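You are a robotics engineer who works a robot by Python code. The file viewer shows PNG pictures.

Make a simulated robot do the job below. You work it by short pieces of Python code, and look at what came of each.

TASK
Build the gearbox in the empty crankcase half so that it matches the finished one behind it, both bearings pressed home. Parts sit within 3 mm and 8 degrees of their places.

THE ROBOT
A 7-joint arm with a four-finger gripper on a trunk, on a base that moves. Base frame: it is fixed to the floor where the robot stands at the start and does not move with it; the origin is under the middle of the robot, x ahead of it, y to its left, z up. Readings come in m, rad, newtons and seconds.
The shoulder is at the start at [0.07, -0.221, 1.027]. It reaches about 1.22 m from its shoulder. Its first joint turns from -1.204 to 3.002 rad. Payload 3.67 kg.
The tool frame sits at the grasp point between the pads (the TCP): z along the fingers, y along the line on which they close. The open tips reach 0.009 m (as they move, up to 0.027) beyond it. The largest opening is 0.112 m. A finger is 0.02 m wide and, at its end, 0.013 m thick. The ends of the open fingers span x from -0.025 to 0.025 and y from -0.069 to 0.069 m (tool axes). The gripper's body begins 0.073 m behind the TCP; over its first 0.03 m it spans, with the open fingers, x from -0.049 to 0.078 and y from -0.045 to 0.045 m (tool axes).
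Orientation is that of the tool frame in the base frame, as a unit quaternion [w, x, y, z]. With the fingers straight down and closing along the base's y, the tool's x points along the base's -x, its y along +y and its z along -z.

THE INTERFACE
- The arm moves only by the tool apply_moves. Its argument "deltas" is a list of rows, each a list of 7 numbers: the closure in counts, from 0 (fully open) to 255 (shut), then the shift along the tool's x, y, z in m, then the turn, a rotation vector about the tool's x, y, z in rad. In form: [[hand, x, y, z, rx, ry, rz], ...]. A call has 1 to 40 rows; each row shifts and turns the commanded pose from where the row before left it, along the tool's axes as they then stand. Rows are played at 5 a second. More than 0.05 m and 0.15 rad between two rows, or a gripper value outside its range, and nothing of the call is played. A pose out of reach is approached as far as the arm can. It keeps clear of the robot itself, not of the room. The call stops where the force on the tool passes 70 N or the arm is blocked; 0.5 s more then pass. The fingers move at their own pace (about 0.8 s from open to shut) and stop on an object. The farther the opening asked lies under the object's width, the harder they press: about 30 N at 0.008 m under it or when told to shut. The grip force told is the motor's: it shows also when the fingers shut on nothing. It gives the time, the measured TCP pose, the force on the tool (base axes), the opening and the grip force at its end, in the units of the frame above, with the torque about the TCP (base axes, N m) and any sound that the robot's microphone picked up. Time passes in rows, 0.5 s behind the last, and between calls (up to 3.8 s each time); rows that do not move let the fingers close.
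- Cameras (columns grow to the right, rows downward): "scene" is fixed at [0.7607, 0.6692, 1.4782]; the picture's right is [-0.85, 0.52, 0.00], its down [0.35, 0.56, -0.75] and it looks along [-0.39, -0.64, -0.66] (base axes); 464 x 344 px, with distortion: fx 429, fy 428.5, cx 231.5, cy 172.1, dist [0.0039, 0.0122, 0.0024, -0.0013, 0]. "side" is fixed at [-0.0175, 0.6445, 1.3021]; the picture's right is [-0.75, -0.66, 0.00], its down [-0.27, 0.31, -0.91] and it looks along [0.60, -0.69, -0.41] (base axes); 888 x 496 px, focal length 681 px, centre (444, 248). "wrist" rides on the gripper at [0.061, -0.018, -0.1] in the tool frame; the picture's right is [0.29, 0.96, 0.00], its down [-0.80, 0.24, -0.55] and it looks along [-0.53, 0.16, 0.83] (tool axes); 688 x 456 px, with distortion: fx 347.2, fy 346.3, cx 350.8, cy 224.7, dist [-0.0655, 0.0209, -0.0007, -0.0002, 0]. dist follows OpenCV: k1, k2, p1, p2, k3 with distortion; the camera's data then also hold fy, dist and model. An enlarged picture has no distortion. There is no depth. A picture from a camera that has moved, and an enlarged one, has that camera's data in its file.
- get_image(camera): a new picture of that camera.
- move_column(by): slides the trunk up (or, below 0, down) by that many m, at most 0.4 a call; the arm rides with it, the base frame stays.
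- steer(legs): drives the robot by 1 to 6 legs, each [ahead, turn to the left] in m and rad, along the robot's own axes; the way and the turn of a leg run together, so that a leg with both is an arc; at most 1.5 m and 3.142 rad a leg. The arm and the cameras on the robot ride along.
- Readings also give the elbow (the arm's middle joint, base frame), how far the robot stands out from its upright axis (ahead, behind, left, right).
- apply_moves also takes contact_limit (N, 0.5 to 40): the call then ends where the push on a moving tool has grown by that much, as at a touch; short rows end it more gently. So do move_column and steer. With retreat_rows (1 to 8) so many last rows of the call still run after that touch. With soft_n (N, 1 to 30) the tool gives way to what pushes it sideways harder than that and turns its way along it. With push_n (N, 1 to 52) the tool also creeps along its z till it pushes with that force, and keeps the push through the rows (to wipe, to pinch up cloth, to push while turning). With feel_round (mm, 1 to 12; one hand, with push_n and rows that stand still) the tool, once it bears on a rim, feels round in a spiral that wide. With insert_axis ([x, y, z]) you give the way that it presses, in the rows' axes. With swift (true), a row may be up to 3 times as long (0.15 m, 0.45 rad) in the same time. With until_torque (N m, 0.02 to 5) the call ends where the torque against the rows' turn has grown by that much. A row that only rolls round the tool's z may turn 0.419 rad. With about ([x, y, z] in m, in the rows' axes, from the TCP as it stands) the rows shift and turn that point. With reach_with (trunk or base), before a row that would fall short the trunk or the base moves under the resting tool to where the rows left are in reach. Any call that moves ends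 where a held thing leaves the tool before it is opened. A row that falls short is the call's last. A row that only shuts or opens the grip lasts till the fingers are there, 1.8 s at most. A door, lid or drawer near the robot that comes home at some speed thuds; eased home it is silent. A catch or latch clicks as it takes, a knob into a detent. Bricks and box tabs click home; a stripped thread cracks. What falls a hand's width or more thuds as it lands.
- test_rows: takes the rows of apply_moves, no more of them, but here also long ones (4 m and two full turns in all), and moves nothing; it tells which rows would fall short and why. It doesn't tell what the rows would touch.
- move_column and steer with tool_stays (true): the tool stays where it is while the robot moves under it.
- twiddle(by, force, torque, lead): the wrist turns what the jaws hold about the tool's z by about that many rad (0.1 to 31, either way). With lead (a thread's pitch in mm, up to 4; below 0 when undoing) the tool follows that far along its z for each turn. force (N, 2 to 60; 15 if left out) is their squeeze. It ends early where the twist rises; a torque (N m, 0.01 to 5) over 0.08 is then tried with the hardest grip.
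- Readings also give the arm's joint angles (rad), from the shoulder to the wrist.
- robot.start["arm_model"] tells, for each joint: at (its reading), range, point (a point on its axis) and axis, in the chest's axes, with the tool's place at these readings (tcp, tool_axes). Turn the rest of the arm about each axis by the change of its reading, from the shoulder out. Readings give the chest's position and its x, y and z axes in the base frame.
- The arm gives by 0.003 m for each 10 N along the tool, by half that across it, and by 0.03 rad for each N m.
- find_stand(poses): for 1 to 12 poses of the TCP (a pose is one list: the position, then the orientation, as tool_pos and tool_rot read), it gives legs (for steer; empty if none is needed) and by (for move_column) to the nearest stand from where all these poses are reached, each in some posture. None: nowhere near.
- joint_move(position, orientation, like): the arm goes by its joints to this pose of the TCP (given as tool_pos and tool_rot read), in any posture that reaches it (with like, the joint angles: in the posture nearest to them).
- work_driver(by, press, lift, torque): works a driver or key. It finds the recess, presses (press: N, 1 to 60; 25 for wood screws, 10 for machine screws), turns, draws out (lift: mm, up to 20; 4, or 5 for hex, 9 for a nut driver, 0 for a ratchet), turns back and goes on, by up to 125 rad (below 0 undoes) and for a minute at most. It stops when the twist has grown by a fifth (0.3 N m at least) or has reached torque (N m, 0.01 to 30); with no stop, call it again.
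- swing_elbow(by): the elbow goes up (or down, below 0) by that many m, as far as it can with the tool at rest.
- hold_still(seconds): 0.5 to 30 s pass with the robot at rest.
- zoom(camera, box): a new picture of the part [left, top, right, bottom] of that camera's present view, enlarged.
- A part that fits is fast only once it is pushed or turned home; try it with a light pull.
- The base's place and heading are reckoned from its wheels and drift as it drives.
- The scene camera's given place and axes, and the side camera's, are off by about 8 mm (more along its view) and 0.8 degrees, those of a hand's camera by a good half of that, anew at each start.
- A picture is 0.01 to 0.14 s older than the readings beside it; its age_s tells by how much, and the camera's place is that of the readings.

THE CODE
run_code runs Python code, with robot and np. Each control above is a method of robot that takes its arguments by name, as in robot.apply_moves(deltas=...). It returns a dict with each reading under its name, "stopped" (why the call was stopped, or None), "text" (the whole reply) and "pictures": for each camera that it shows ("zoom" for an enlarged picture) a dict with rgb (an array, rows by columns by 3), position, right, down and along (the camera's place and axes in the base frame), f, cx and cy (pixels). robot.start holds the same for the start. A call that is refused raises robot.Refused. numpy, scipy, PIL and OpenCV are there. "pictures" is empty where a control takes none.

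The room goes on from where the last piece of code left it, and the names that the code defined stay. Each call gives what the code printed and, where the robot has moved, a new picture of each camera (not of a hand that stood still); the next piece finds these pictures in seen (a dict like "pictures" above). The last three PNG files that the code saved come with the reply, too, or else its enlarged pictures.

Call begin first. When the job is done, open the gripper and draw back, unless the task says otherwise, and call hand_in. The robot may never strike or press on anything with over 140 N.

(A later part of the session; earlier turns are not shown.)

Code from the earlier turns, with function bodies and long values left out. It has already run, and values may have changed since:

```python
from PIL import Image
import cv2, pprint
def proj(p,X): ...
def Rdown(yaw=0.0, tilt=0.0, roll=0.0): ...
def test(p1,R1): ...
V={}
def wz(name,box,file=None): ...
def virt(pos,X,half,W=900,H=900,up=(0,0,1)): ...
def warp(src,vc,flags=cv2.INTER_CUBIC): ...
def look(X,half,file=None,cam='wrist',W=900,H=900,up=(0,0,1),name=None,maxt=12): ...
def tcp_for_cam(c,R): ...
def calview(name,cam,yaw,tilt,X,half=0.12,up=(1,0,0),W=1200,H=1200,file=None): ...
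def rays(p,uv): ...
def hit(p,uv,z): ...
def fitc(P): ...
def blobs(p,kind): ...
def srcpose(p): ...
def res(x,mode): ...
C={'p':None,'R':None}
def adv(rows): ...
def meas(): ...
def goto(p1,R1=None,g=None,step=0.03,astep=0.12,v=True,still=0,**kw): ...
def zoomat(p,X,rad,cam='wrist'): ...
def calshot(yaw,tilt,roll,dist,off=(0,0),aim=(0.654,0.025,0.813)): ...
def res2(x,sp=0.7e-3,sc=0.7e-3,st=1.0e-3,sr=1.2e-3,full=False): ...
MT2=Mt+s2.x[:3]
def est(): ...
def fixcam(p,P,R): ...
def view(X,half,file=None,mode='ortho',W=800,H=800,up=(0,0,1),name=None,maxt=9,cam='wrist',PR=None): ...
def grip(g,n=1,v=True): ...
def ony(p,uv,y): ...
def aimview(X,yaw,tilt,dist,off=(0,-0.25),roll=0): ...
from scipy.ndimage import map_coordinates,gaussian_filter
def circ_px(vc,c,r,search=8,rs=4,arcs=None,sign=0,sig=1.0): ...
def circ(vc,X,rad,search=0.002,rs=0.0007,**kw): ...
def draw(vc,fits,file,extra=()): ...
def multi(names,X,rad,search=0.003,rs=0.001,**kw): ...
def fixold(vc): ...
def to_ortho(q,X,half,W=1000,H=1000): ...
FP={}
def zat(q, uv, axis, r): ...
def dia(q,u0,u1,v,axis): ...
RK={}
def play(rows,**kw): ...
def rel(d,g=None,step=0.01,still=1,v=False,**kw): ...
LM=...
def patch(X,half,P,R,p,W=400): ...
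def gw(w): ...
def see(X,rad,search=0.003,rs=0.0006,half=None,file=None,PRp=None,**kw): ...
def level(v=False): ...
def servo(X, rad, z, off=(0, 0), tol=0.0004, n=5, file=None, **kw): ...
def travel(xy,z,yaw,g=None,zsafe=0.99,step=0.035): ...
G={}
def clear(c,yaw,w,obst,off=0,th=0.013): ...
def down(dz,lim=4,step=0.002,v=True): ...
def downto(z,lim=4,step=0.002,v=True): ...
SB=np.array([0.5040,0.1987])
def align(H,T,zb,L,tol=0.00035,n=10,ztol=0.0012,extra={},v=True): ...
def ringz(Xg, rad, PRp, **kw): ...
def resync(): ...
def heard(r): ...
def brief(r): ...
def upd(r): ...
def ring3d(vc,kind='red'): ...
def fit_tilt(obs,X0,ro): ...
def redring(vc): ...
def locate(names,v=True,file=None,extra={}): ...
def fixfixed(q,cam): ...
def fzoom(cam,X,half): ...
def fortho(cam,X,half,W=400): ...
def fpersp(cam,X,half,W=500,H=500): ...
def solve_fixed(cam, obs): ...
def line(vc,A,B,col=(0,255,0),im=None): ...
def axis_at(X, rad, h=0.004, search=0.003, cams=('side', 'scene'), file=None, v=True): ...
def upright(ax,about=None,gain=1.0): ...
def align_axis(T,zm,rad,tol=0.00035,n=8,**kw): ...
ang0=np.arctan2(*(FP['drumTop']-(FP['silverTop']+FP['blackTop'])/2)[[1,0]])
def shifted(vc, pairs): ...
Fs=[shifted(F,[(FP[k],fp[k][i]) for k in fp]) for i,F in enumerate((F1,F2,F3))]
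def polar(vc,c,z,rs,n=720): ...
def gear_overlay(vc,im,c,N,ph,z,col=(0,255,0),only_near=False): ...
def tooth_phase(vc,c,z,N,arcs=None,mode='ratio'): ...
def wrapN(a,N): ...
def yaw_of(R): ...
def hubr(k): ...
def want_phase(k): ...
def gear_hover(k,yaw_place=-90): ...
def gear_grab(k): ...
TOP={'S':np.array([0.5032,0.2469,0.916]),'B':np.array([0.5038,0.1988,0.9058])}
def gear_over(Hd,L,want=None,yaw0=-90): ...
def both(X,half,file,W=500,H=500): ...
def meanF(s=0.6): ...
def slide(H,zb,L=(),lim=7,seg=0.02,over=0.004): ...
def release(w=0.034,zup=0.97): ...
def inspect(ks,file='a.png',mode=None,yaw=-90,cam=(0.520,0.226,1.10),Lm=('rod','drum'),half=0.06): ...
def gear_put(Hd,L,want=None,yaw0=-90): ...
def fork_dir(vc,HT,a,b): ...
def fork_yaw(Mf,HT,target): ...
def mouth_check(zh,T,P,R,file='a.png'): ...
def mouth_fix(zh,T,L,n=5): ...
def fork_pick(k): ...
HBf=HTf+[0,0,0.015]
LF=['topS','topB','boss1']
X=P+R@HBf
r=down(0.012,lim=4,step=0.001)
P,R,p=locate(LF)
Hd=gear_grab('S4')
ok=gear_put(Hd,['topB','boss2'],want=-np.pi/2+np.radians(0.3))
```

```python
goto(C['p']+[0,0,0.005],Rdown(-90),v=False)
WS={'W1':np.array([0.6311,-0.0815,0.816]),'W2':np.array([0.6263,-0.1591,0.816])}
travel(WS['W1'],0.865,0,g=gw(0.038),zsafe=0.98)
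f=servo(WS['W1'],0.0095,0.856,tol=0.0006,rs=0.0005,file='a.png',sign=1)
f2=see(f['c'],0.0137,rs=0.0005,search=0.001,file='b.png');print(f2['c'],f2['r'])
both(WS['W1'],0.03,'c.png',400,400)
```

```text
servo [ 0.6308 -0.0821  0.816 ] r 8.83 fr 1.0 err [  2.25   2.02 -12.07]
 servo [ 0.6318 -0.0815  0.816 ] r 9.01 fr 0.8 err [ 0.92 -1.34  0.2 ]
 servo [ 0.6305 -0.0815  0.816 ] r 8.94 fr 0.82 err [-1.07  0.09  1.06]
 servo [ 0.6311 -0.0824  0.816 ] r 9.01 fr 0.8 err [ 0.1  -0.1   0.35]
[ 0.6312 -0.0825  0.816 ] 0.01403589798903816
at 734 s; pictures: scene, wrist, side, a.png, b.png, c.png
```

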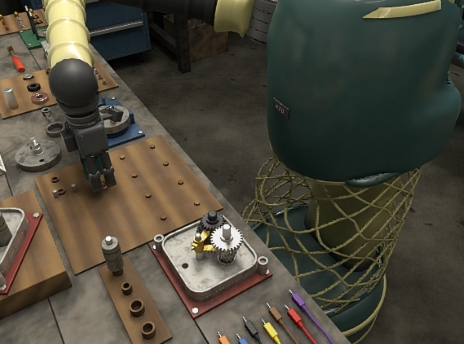

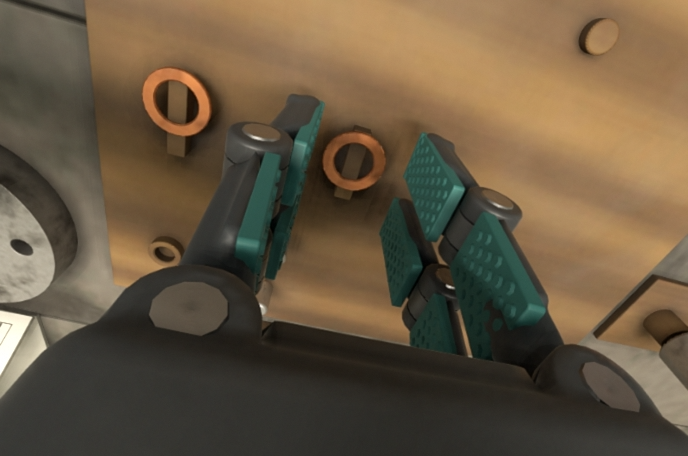

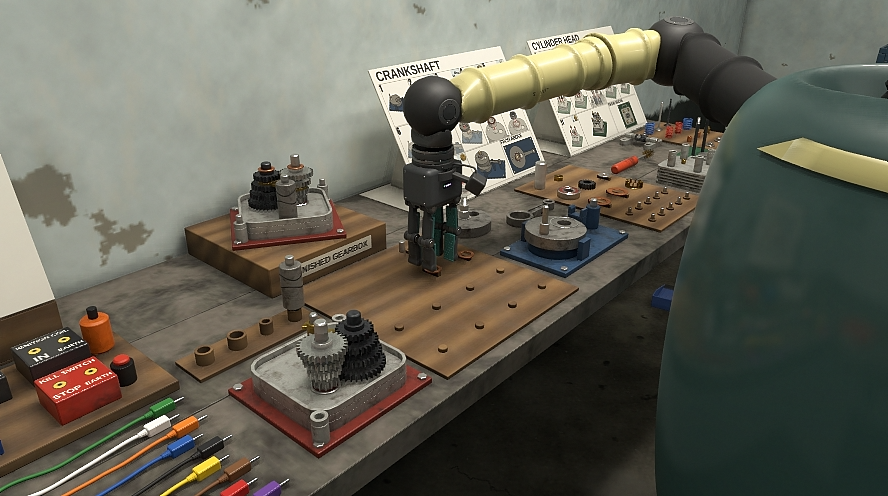

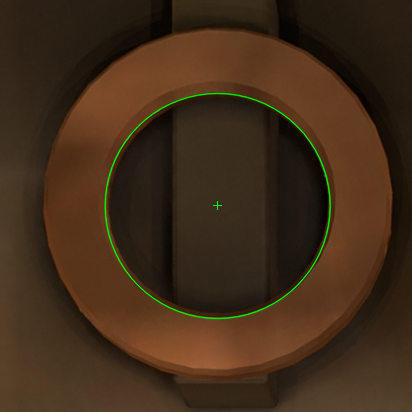

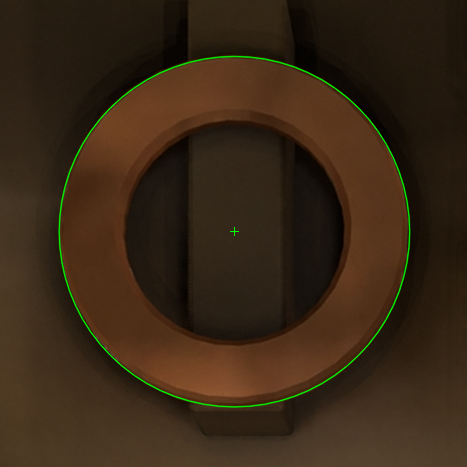

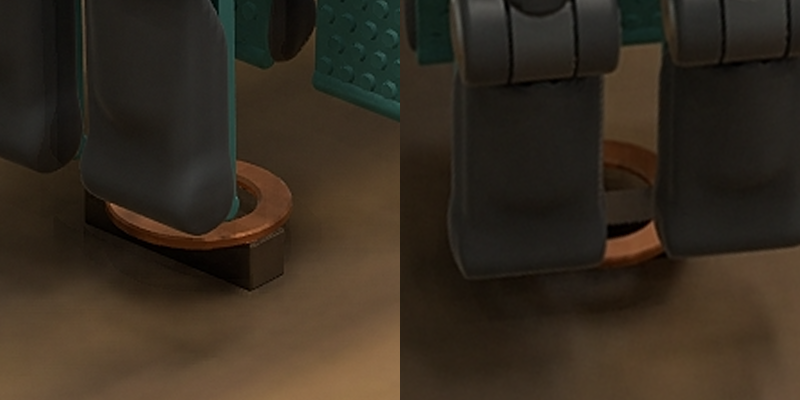

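```python
def washer_grab(k):
    X=np.r_[WS[k][:2],0.815]
    f=servo(X,0.014,0.855,tol=0.0006,rs=0.0003,n=4);X=f['c']
    r=downto(0.8388);assert not r['stopped']
    f=see(X,0.014,rs=0.0003);print('before',f['tool'],f['r'],f['fr']);assert np.linalg.norm(f['tool'][:2])<0.002
    r=grip(gw(0.018),3)
    f=see(X,0.014,rs=0.0003);print('gripped',f['tool'],f['r'],f['fr']);HT=f['tool'].copy()
    rel([0,0,0.02],step=0.004,v=True)
    P,R,p=est();f=see(P+R@HT,0.014,rs=0.0003,PRp=(P,R,p),file='a.png');print('lifted',f['tool'],f['r'],f['fr'])
    return f['tool'].copy()
def washer_over(HW,s_,L):
    travel(TOP[s_],TOP[s_][2]+HW[2]+0.016,-90,zsafe=0.975)
    P,R,p=est();f=see(P+R@HW,0.014,rs=0.0003,PRp=(P,R,p));print('in hand',f['tool'],f['r'],f['fr'])
    assert np.linalg.norm(f['tool']-HW)<0.0008
    P,R,p,e=align(HW,TOP[s_],TOP[s_][2]+0.0055,L,tol=0.0005,n=6)
    both(TOP[s_],0.035,'b.png')
HW=washer_grab('W1')
washer_over(HW,'B',['topS','topR','drum'])
```

```text
servo [ 0.6316 -0.0824  0.815 ] r 14.13 fr 0.93 err [ 0.64 -0.06 -0.65]
 servo [ 0.6319 -0.0823  0.815 ] r 14.17 fr 0.94 err [ 0.83  0.04 -0.64]
 servo [ 0.6327 -0.0827  0.815 ] r 14.18 fr 0.94 err [ 0.17 -0.52 -1.58]
 servo [ 0.6309 -0.0816  0.815 ] r 14.05 fr 0.92 err [-0.82  0.05  1.21]
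t 738.1 pos [0.6301, -0.0818, 0.8376] F [1.0, 0.7, 0.0] T [0.05, -0.04, 0.01] w 0.038 gf 0.1 stop None []
before [-0.0003  0.0002  0.0229] 0.01396548534954917 0.8722222222222222
t 739.1 pos [0.6298, -0.0828, 0.8389] F [0.1, -0.2, 0.4] T [0.0, -0.01, 0.01] w 0.0255 gf 23.4 stop None []
gripped [-0.0007  0.      0.0242] 0.014283932130608202 0.7666666666666667
t 740.7 pos [0.6312, -0.082, 0.8587] F [0.3, 0.0, 0.6] T [-0.02, 0.02, -0.01] w 0.0255 gf 23.6 stop None []
lifted [-0.0007 -0.      0.0242] 0.014271646243071737 0.7666666666666667
in hand [-0.0006 -0.      0.0242] 0.014232112756255062 0.7
loc [0.5014 0.1995 0.948 ] dP [-0.18  0.7  -0.58] tilt [ 2.  -2.4] [('topS', 0.85, 0.52), ('topR', 0.99, 0.33)] res 0.06
  align err [  2.37  -0.38 -12.54]
  align err [-1.15  0.69  0.15]
  align err [0.11 0.67 1.6 ]
  align err [ 0.15  0.18 -0.62]
at 748 s; pictures: scene, wrist, side, a.png, b.png
```

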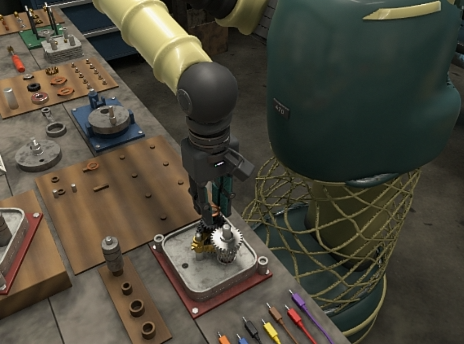

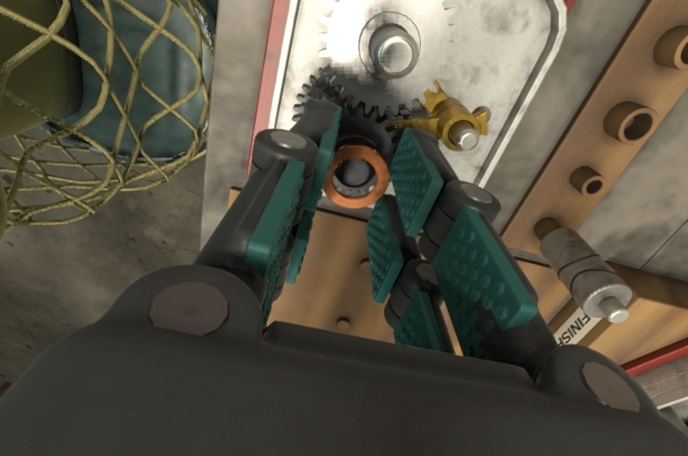

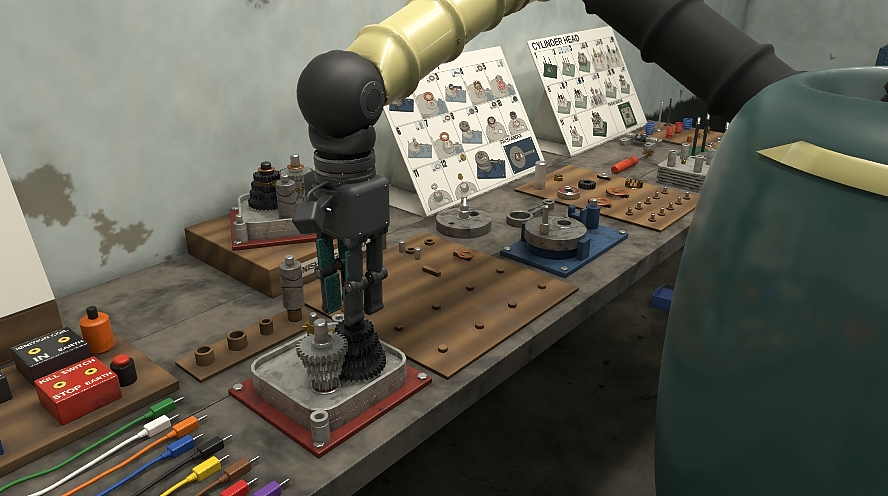

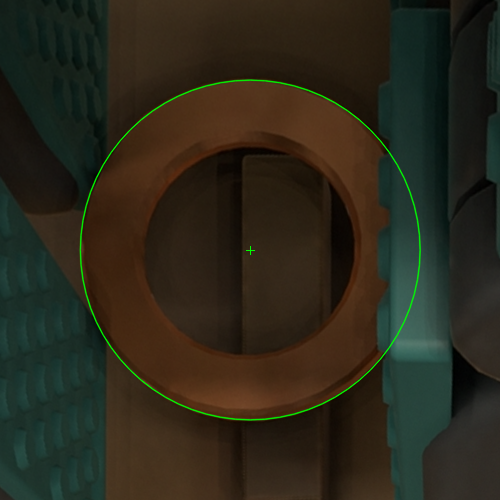

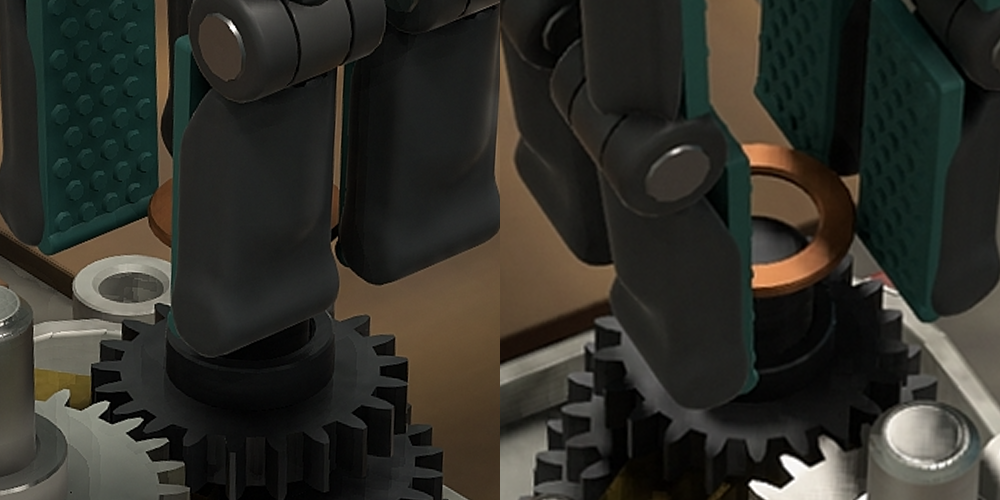

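```python
HW=np.array([-0.0001,0,0.0230]);LW=['topS','topR','drum']
P,R,p,e=align(HW,TOP['B'],TOP['B'][2]+0.005,LW,tol=0.0005,n=5)
r=down(0.021,lim=3.5,step=0.001)
P,R,p=locate(LW);print(P+R@HW)
both([*SB,0.895],0.035,'b.png')
```

```text
loc [0.5036 0.1989 0.9361] dP [-0.65  0.93 -0.08] tilt [ 0.9 -2.8] [('topS', 0.82, 0.51), ('topR', 0.99, 0.32)] res 0.09
  align err [ 0.14 -0.41 -2.28]
  align err [ 0.45  0.7  -0.22]
  align err [-0.3  -0.51  0.53]
  align err [-0.18  0.37  1.09]
t 751.8 pos [0.5025, 0.1982, 0.929] F [0.8, -0.2, 0.7] T [0.0, 0.0, 0.0] w 0.0255 gf 22.9 stop stopped in row 7: the force on the tool changed by as much as was asked; the commanded pose now lies on the row's line, as far along as the tool got []
loc [0.5027 0.1991 0.9286] dP [ 0.01  0.82 -0.16] tilt [ 1.  -2.6] [('topR', 0.97, 0.4)] res 0.01
[0.5028 0.199  0.9056]
at 752 s; pictures: scene, wrist, side, b.png
```

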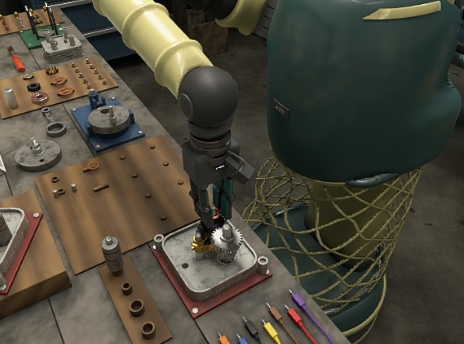

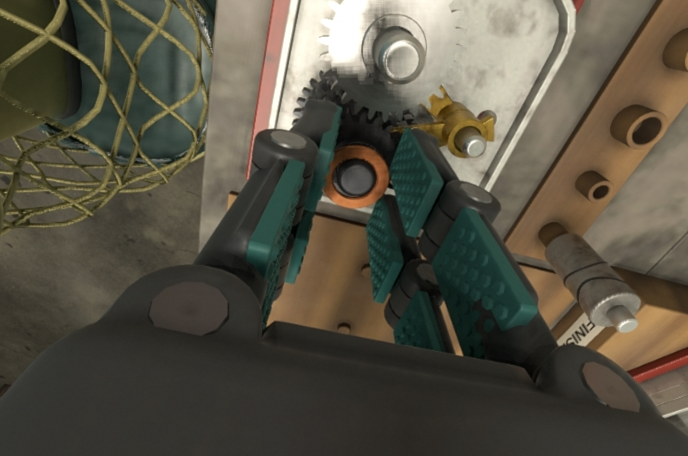

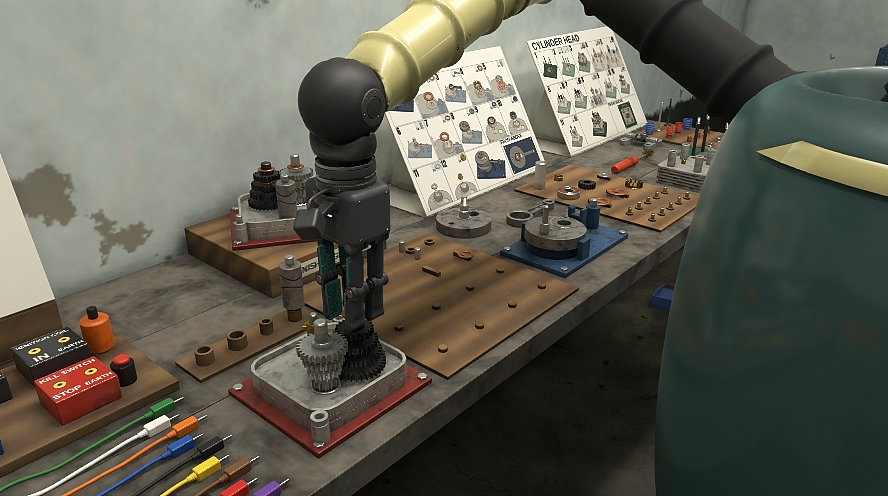

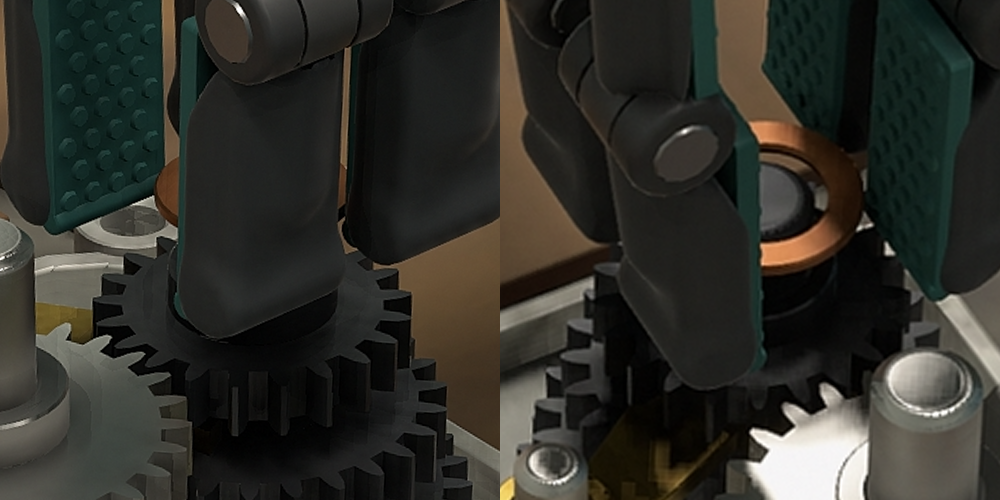

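```python
def washer_vs_top(s_,file='a.png'):
    P,R,p=est();X=P+R@HW
    f=see(X,0.014,rs=0.0003,PRp=(P,R,p),search=0.0015)
    g=see([X[0],X[1],TOP[s_][2]+(P[2]-locate(LW,v=False)[0][2])],LM['top'+s_][1],rs=0.0003,PRp=(P,R,p),search=0.003,half=0.016)
    draw(g['vc'],[g],file,[(f['c'],0.014,(255,0,0)),(f['c'],0.0092,(255,0,0))])
    print('washer',f['tool'],round(f['r']*1e3,2),'top-washer',np.round((g['c']-f['c'])*1e3,2),round(g['fr'],2));return (g['c']-f['c'])
d=washer_vs_top('B')
rel([d[0],d[1],0.0012])
d=washer_vs_top('B','b.png')
```

```text
washer [-0.0001 -0.0002  0.023 ] 14.13 top-washer [ 1.11 -0.72  0.25] 0.94
washer [-0.0001 -0.0002  0.023 ] 14.13 top-washer [ 0.1  -0.13 -1.02] 0.92
at 752 s; pictures: scene, wrist, side, a.png, b.png
```

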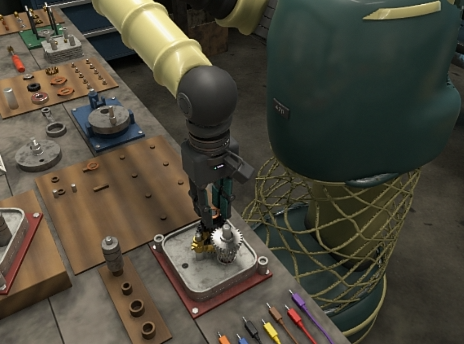

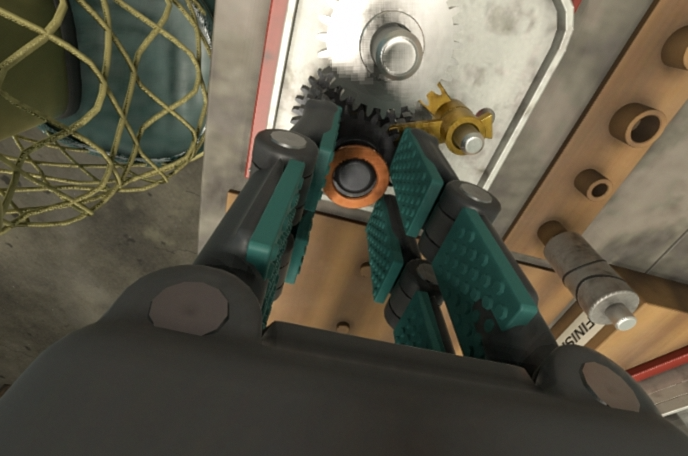

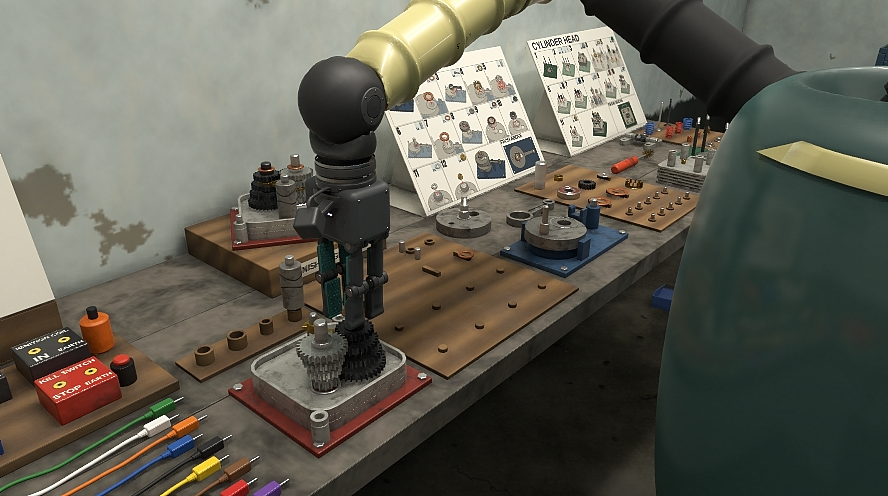

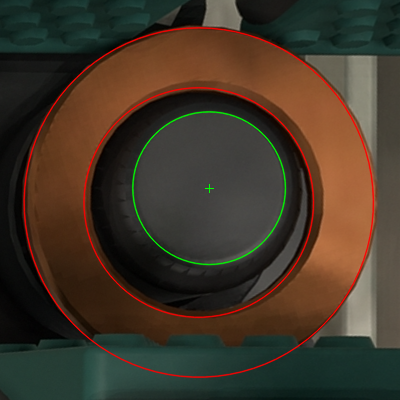

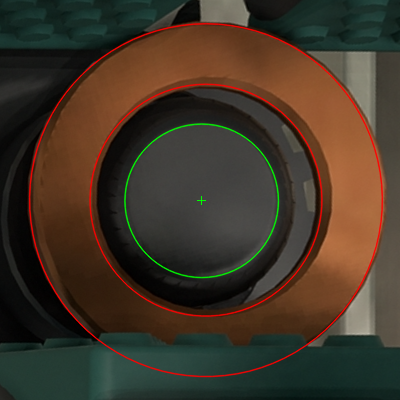

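```python
r=down(0.016,lim=5,step=0.001)
P,R,p=locate(LW);X=P+R@HW;print(X)
if X[2]<0.897:
    release(0.033,0.97)
both([*SB,0.895],0.035,'b.png')
```

```text
t 756.1 pos [0.5034, 0.1964, 0.9178] F [-0.5, 0.6, 0.7] T [0.01, 0.01, -0.02] w 0.0255 gf 23.4 stop stopped in row 16: the force on the tool changed by as much as was asked; the commanded pose now lies on the row's line, as far along as the tool got []
loc [0.5043 0.1985 0.9181] dP [0.13 1.66 0.1 ] tilt [ 1.9 -2.3] [('topS', 0.83, 0.6), ('topR', 0.94, 0.3)] res 0.02
[0.5044 0.1985 0.8951]
at 759 s; pictures: scene, wrist, side, b.png
```

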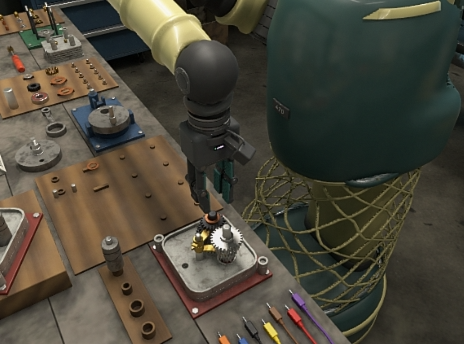

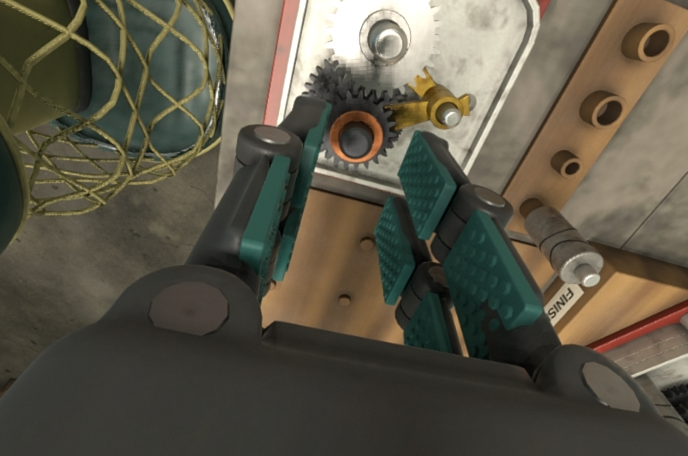

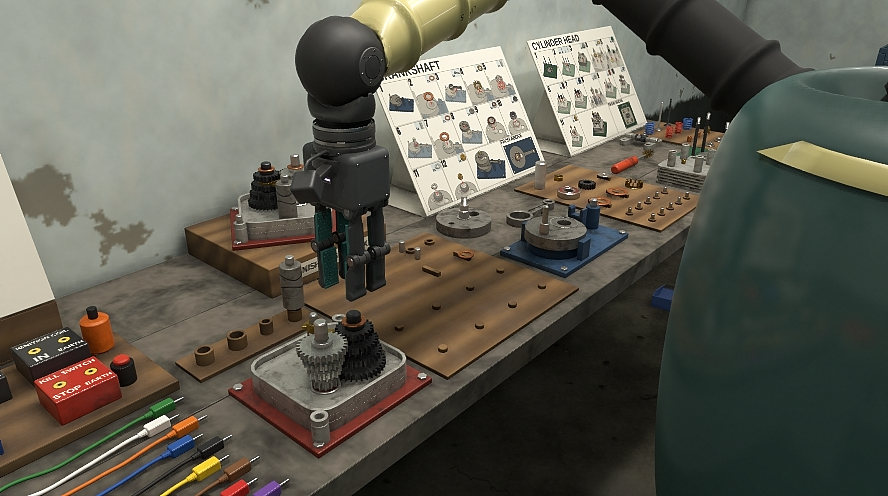

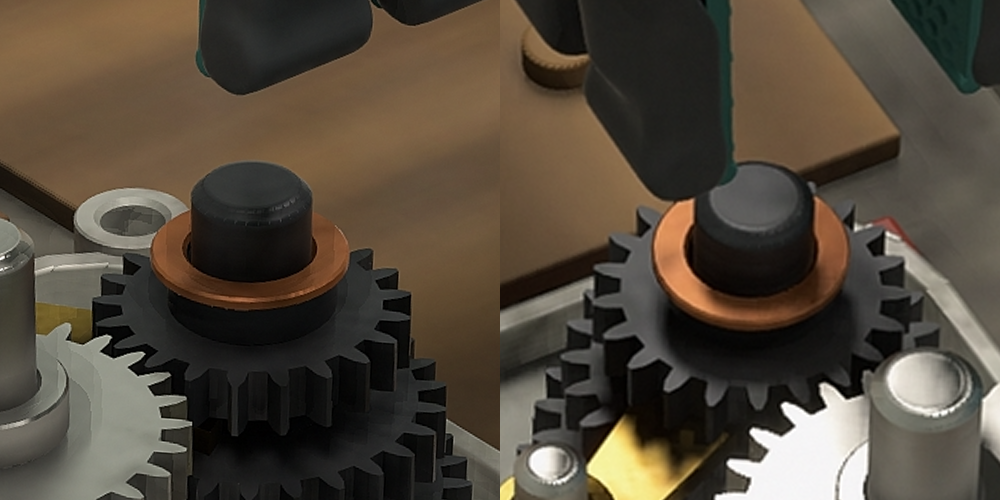

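```python
travel(WS['W2'],0.865,0,g=gw(0.038),zsafe=0.975)
HW=washer_grab('W2')
LW=['topB','boss2']
washer_over(HW,'S',LW)
P,R,p=est();f=see(P+R@HW,0.014,rs=0.0003,PRp=(P,R,p))
HW=HW+[0,0,0];zz=(0.1044+HW[2])*0.01413/f['r']-0.1044;print('z by size',zz)
HW=MT2+(HW-MT2)*(0.1044+zz)/(0.1044+HW[2]);print(HW)
d=washer_vs_top('S')
```

```text
servo [ 0.6267 -0.1592  0.815 ] r 14.18 fr 0.99 err [ 5.08  0.73 -7.66]
 servo [ 0.6265 -0.1592  0.815 ] r 14.04 fr 0.96 err [-0.47 -0.34  1.47]
 servo [ 0.6254 -0.1597  0.815 ] r 14.12 fr 0.97 err [-0.32 -0.2  -1.55]
 servo [ 0.6266 -0.1594  0.815 ] r 14.06 fr 0.98 err [ 0.05 -0.41  0.43]
t 768.4 pos [0.6249, -0.1604, 0.8386] F [-0.3, -0.3, 0.5] T [0.05, -0.03, 0.0] w 0.0378 gf 0.0 stop None []
before [-0.0016  0.0008  0.0246] 0.013969239790661026 0.9388888888888889
t 769.4 pos [0.6247, -0.1606, 0.8399] F [-0.2, 0.1, 1.1] T [0.02, 0.04, 0.02] w 0.0265 gf 23.6 stop None []
gripped [-0.0009 -0.0001  0.025 ] 0.014214114291212866 0.8055555555555556
t 771.0 pos [0.627, -0.1593, 0.8601] F [-0.4, 0.0, 0.5] T [0.0, -0.05, 0.0] w 0.0265 gf 24.0 stop None []
lifted [-0.0009 -0.      0.025 ] 0.014225720079207353 0.6944444444444444
in hand [-0.001  -0.0001  0.025 ] 0.014176931208365924 0.7888888888888889
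loc [0.4996 0.2501 0.957 ] dP [ 0.73  0.4  -0.18] tilt [-0.   3.2] [('topB', 1.0, 0.25)] res 0.01
  align err [  3.65  -2.26 -10.53]
  align err [-1.71  2.1   0.53]
  align err [0.27 0.52 1.53]
  align err [ 0.56 -0.27 -1.13]
  align err [ 0.42  0.   -1.12]
z by size 0.024493613047219212
[-0.0006 -0.0001  0.0245]
washer [-0.0007 -0.0002  0.0245] 14.13 top-washer [ 1.07 -0.27 -7.15] 0.91
at 779 s; pictures: scene, wrist, side, b.png, a.png
```

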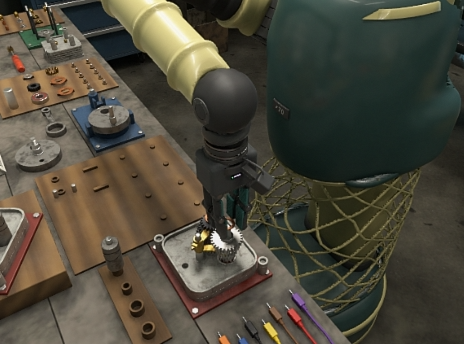

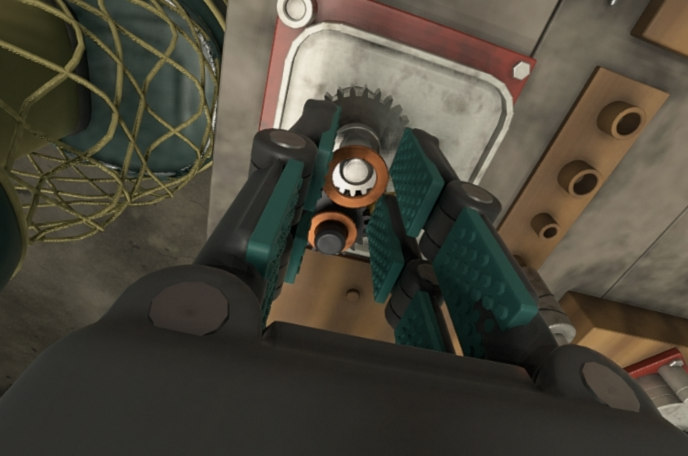

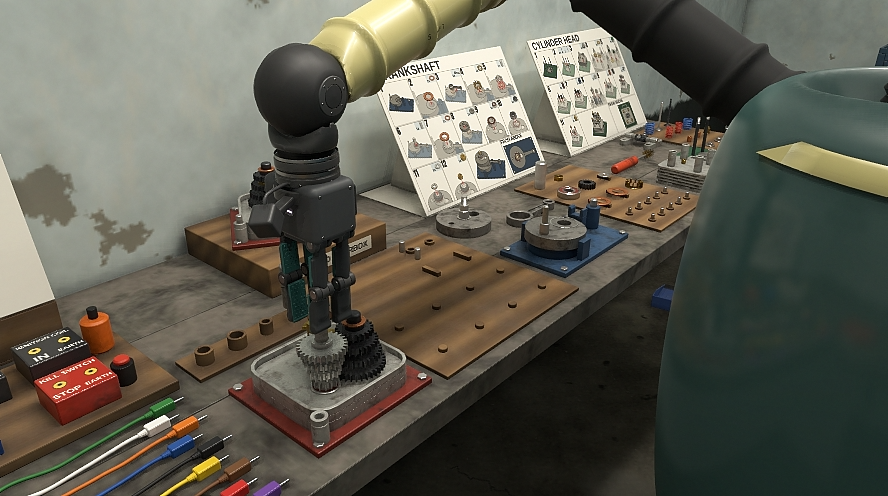

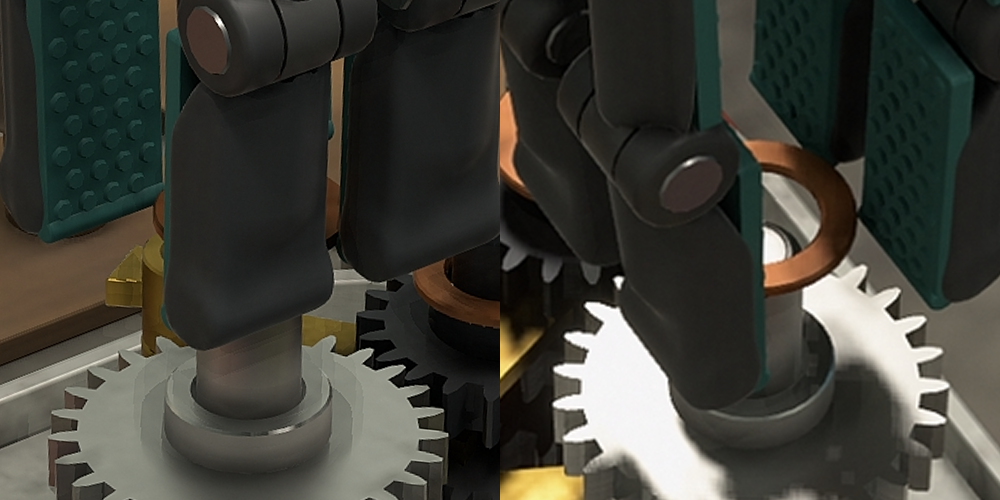

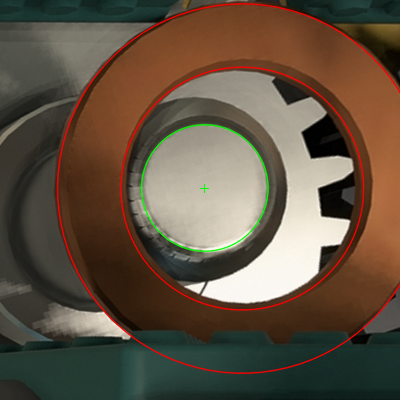

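```python
rel([d[0]*0.9,d[1]*0.9,-0.003])
d=washer_vs_top('S')
if np.linalg.norm(d[:2])>0.0007: rel([d[0]*0.7,d[1]*0.7,0]);d=washer_vs_top('S')
r=down(0.021,lim=4,step=0.0015);assert not r['stopped']
P,R,p,e=align(HW,[0.5036,0.2468],0.898,LW,tol=0.0006,n=4,ztol=0.002)
r=down(0.007,lim=4,step=0.001)
P,R,p=locate(LW);X=P+R@HW;print(X)
if X[2]<0.897:
    release(0.033,0.975)
    vc=inspect(['B4','S4'],Lm=('drum',))
both([0.504,0.225,0.89],0.05,'b.png')
```

```text
washer [-0.0011  0.0001  0.0245] 13.73 top-washer [-1.62  0.85 -2.27] 0.79
washer [-0.0011  0.0001  0.0245] 13.68 top-washer [-0.91 -0.01 -2.73] 0.85
t 782.9 pos [0.5045, 0.2467, 0.9242] F [-0.9, -0.7, 0.4] T [-0.01, -0.01, -0.01] w 0.0265 gf 23.3 stop None []
loc [0.5044 0.2471 0.9236] dP [-0.36 -0.06  0.  ] tilt [1.5 4.3] [('topB', 0.99, 0.23)] res 0.01
  align err [-0.56  0.33 -1.11]
  align err [0.54 0.53 0.27]
  align err [0.66 0.44 0.53]
  align err [ 0.55  0.65 -0.32]
t 786.2 pos [0.5037, 0.2496, 0.9198] F [0.1, 0.3, -0.5] T [0.03, 0.0, -0.01] w 0.0265 gf 23.4 stop stopped in row 7: the force on the tool changed by as much as was asked; the commanded pose now lies on the row's line, as far along as the tool got []
loc [0.5038 0.2491 0.9198] dP [-0.29 -0.18  0.12] tilt [-0.5  3.1] [('topB', 0.99, 0.28)] res 0.01
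[0.5036 0.2485 0.8953]
loc [0.5373 0.1943 0.9832] dP [0.62 0.06 0.28] tilt [257.1   1.4] [('drum', 0.99, 0.23), ('boss1', 0.94, 0.29)] res 0.07
top S [0.5031 0.247  0.916 ] 5.49 0.88
top B [0.5038 0.1985 0.9058] 6.13 0.76
at 791 s; pictures: scene, wrist, side, a.png, b.png
```

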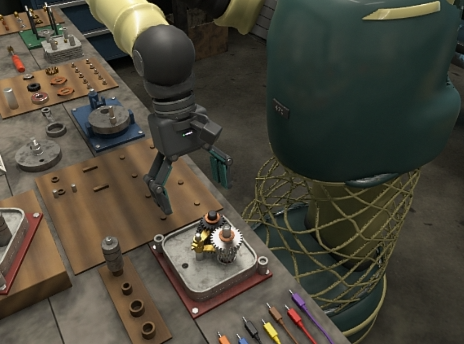

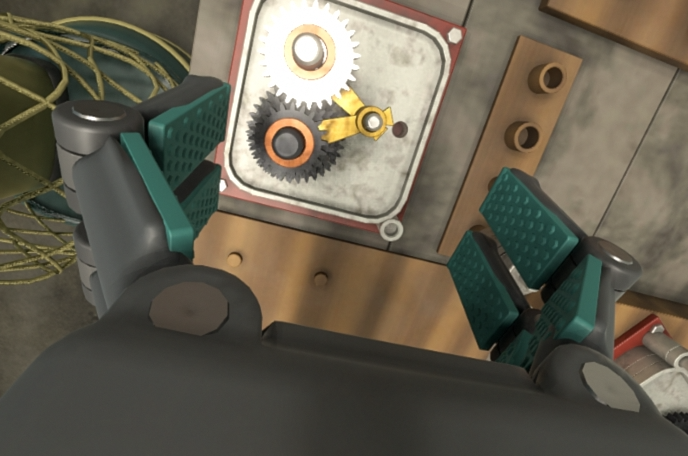

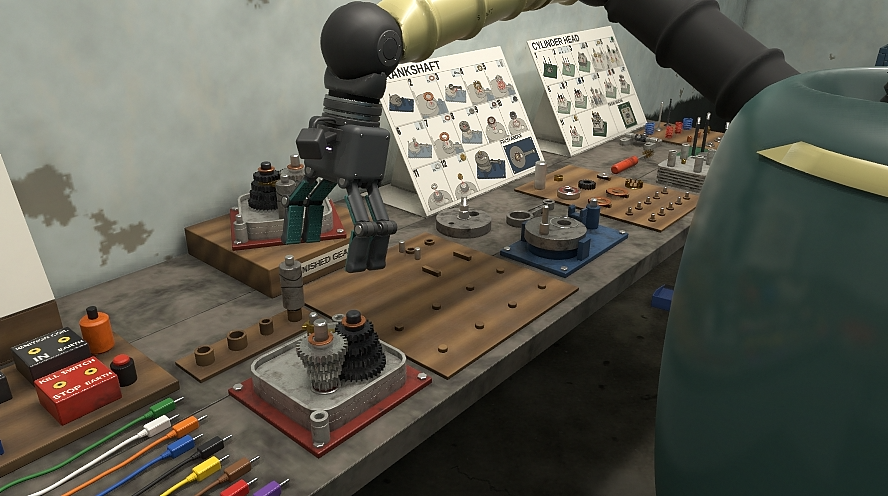

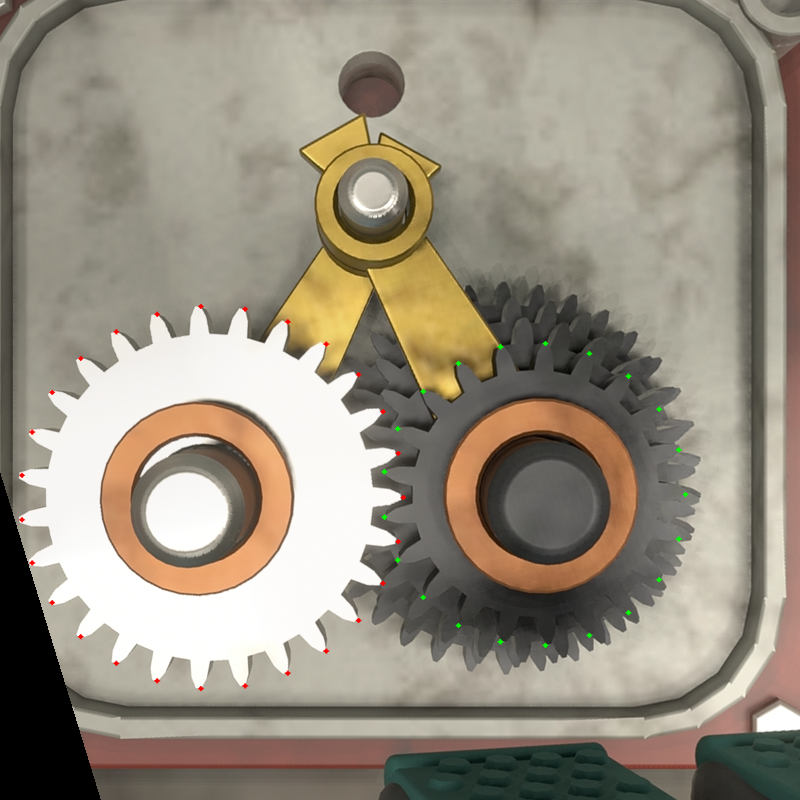

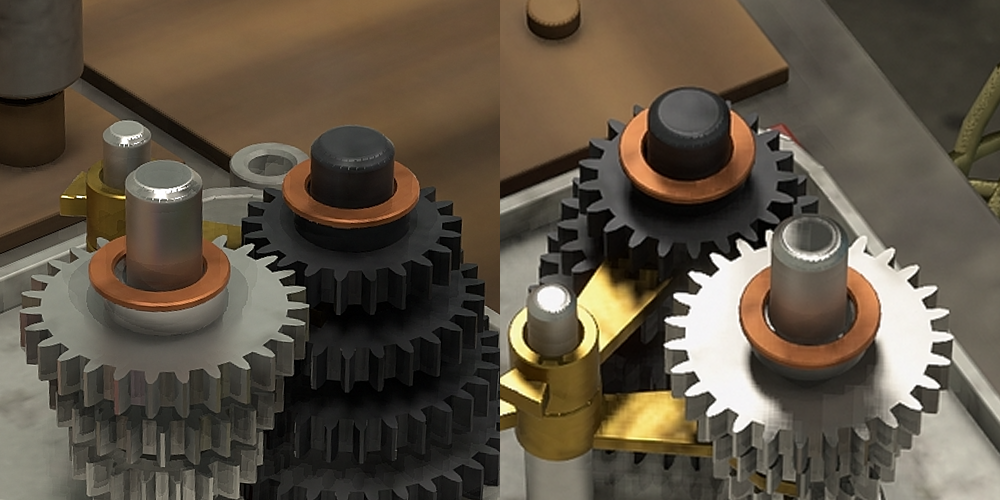

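```python
def unwrap(vc,top,a0=0.,r=0.015,zr=(-0.062,-0.012),n=720,m=250):
    th=np.radians(np.arange(n)*360/n)+a0;zs=top[2]+np.linspace(zr[1],zr[0],m)
    X=np.stack([top[0]+r*np.cos(th)[None]+0*zs[:,None],top[1]+r*np.sin(th)[None]+0*zs[:,None],zs[:,None]+0*th[None]],-1)
    uv=proj(vc,X.reshape(-1,3));g=vc['rgb'].astype(np.float32)
    im=np.stack([map_coordinates(g[...,k],[uv[:,1],uv[:,0]],order=1) for k in range(3)],-1).reshape(m,n,3)
    d=vc['position'][:2]-top[:2];vis=(np.cos(th)*d[0]+np.sin(th)*d[1])/np.linalg.norm(d)>0.3
    return im*vis[None,:,None]
def comb(us):
    w=[(u.sum(-1,keepdims=True)>0)*1. for u in us]
    us=[u*110/np.maximum(np.median(u.mean(-1),axis=0),1)[None,:,None] for u in us]
    return (sum(us)/np.maximum(sum(w),1)).clip(0,255).astype(np.uint8)
um=comb([unwrap(Fs[0],FP['drumTop'],ang0),unwrap(Fs[1],FP['drumTop'],ang0)])
sv=fpersp('side',RK['drum']-[0,0,0.035],0.04,600,600);sv2=fpersp('scene',RK['drum']-[0,0,0.035],0.04,600,600)
ur=comb([unwrap(V['rack1'],RK['drum'])]);us_=comb([unwrap(sv,RK['drum']),unwrap(sv2,RK['drum'])])
im=np.vstack([um,ur,us_])
for a in range(0,360,30): cv2.line(im,(2*a,0),(2*a,749),(0,200,0),1);cv2.putText(im,str(a),(2*a+2,12),0,0.4,(255,255,0))
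Image.fromarray(im).save('a.png')
```

```text
at 791 s; pictures: a.png
```

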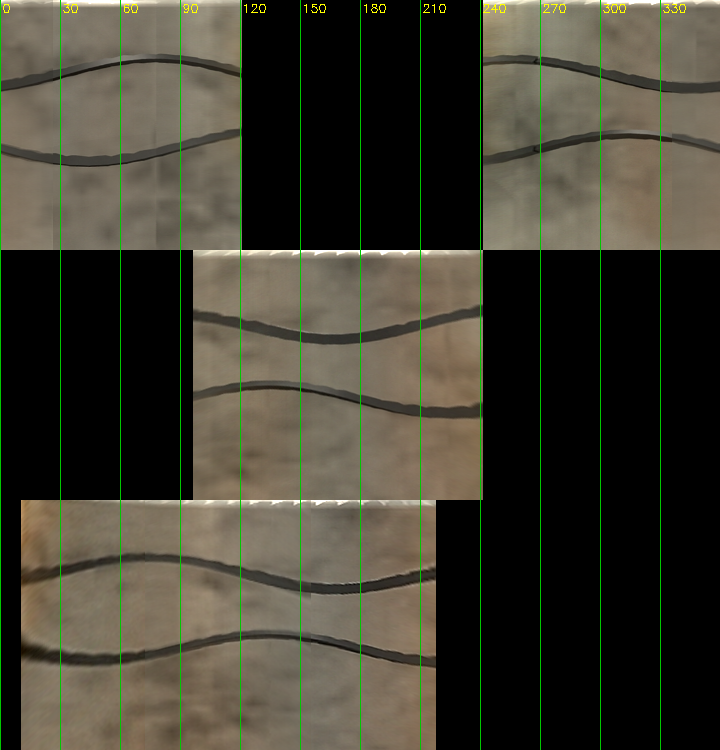

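```python
goto(C['p']+[0,0,0.005],Rdown(-90),v=False)
travel(RK['drum'],0.95,0,g=gw(0.044),zsafe=0.985)
f=servo(RK['drum'],0.0048,0.944,tol=0.0006,rs=0.0005,file='a.png');rD=f['r']
r=downto(0.9085,step=0.004);assert not r['stopped']
f=servo(RK['drum'],rD,0.9085,tol=0.0005,rs=0.0003,n=5)
r=grip(gw(0.015),3)
f=see(RK['drum'],rD,rs=0.0003,file='b.png');print(f['c'],f['r'],f['fr'],f['tool']);HT=f['tool'].copy()
r=down(-0.032,lim=10,step=0.003);assert not r['stopped']
P,R,p=est();f=see(P+R@HT,rD,rs=0.0003,PRp=(P,R,p));print(f['c'],f['r'],f['fr'],f['tool'],meanF())
```

```text
servo [0.685  0.153  0.9046] r 5.02 fr 0.78 err [ 2.57  0.85 -5.14]
 servo [0.6841 0.1527 0.9046] r 5.07 fr 0.96 err [-0.26 -1.2   0.53]
 servo [0.6839 0.1522 0.9046] r 5.08 fr 0.96 err [ 0.93  0.48 -0.19]
 servo [0.6845 0.1519 0.9046] r 5.05 fr 0.96 err [-0.36 -0.38  0.83]
t 800.3 pos [0.6834, 0.1521, 0.9081] F [0.4, -0.4, -0.3] T [0.01, 0.01, -0.01] w 0.0441 gf 0.1 stop None []
 servo [0.6823 0.1515 0.9046] r 4.92 fr 0.88 err [-1.71  0.04  0.32]
 servo [0.6842 0.1518 0.9046] r 4.99 fr 0.91 err [ 0.9   0.49 -0.55]
 servo [0.6839 0.1518 0.9046] r 4.99 fr 0.87 err [-0.1  -0.   -0.33]
t 802.5 pos [0.6838, 0.1519, 0.9089] F [0.2, 0.3, 0.8] T [0.01, 0.02, -0.03] w 0.0279 gf 30.1 stop None []
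[0.684  0.1514 0.9046] 0.004978641196854662 0.8944444444444445 [ 0.0002 -0.0002  0.0044]
t 805.1 pos [0.6851, 0.1529, 0.9403] F [0.7, 0.2, -4.1] T [0.05, 0.0, -0.04] w 0.0279 gf 29.7 stop None []
[0.6853 0.1527 0.9359] 0.004979032731367862 0.8944444444444445 [ 0.0002 -0.0002  0.0044] [-0.29  0.05 -4.21]
at 806 s; pictures: scene, wrist, side, a.png, b.png
```

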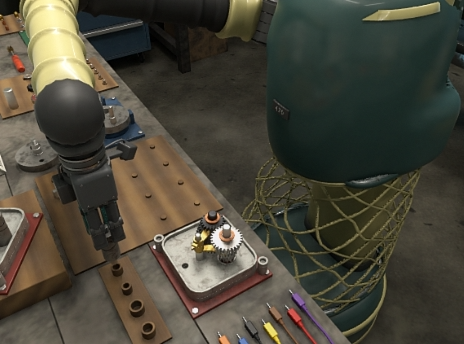

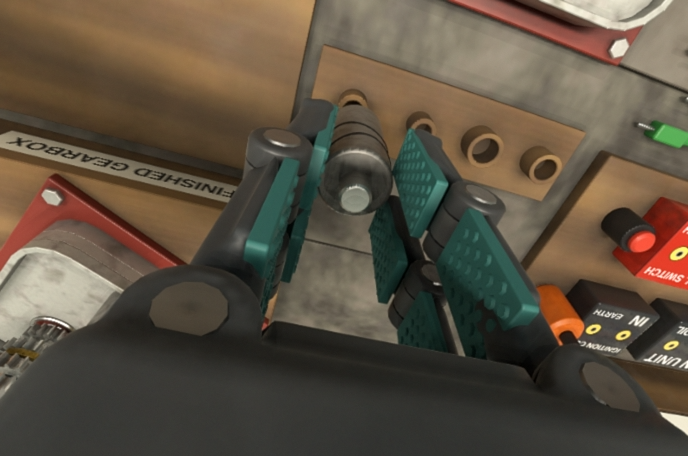

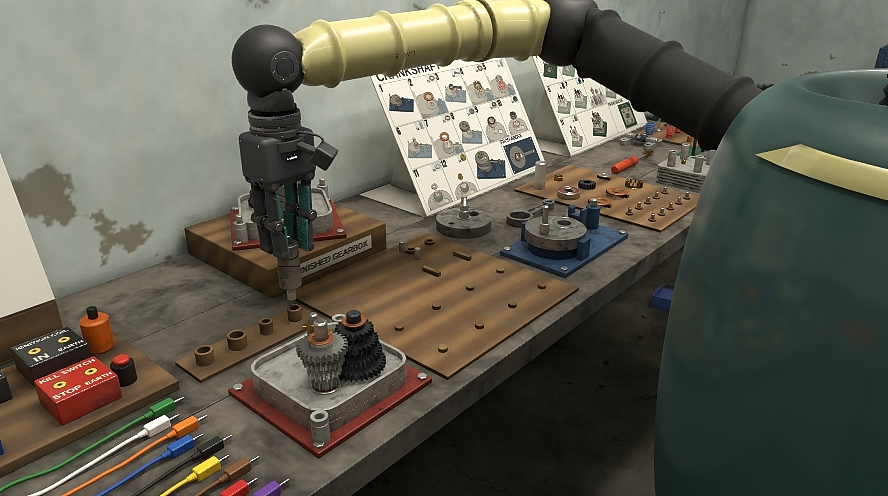

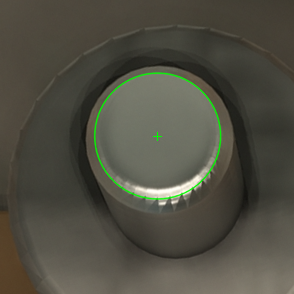

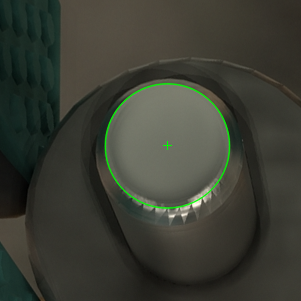

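```python
Ld=0.098;HBd=HT+[0,0,Ld]
travel([0.586,0.252],0.85+HBd[2],0,zsafe=0.975,step=0.015)
LD=['topS','topB','topR','boss1','boss2']
P,R,p=locate(LD);X=P+R@HBd;print(X)
A1=axis_at(X+[0,0,0.006],0.00595,file='a.png',h=0.0025);A2=axis_at(X+[0,0,0.045],0.015,file='b.png',h=0.004)
h1=R.T@(A1-P);h2=R.T@(A2-P);f=see(P+R@HT,rD,rs=0.0003,PRp=(P,R,p));print(h1,h2,f['tool'])
```

```text
loc [0.5838 0.252  0.9498] dP [0.06 0.13 0.95] tilt [ 0.4 -2.5] [('topR', 1.0, 0.31), ('boss1', 0.96, 0.24)] res 0.08
[0.5839 0.2519 0.8474]
axis at z 0.8534 [0.5816 0.2542] off [-2.28  2.32]
axis at z 0.8924 [0.5865 0.2506] off [ 2.65 -1.3 ]
[0.0024 0.0021 0.0964] [-0.0026 -0.0015  0.0574] [ 0.0002 -0.0002  0.0044]
at 810 s; pictures: scene, wrist, side, a.png, b.png
```

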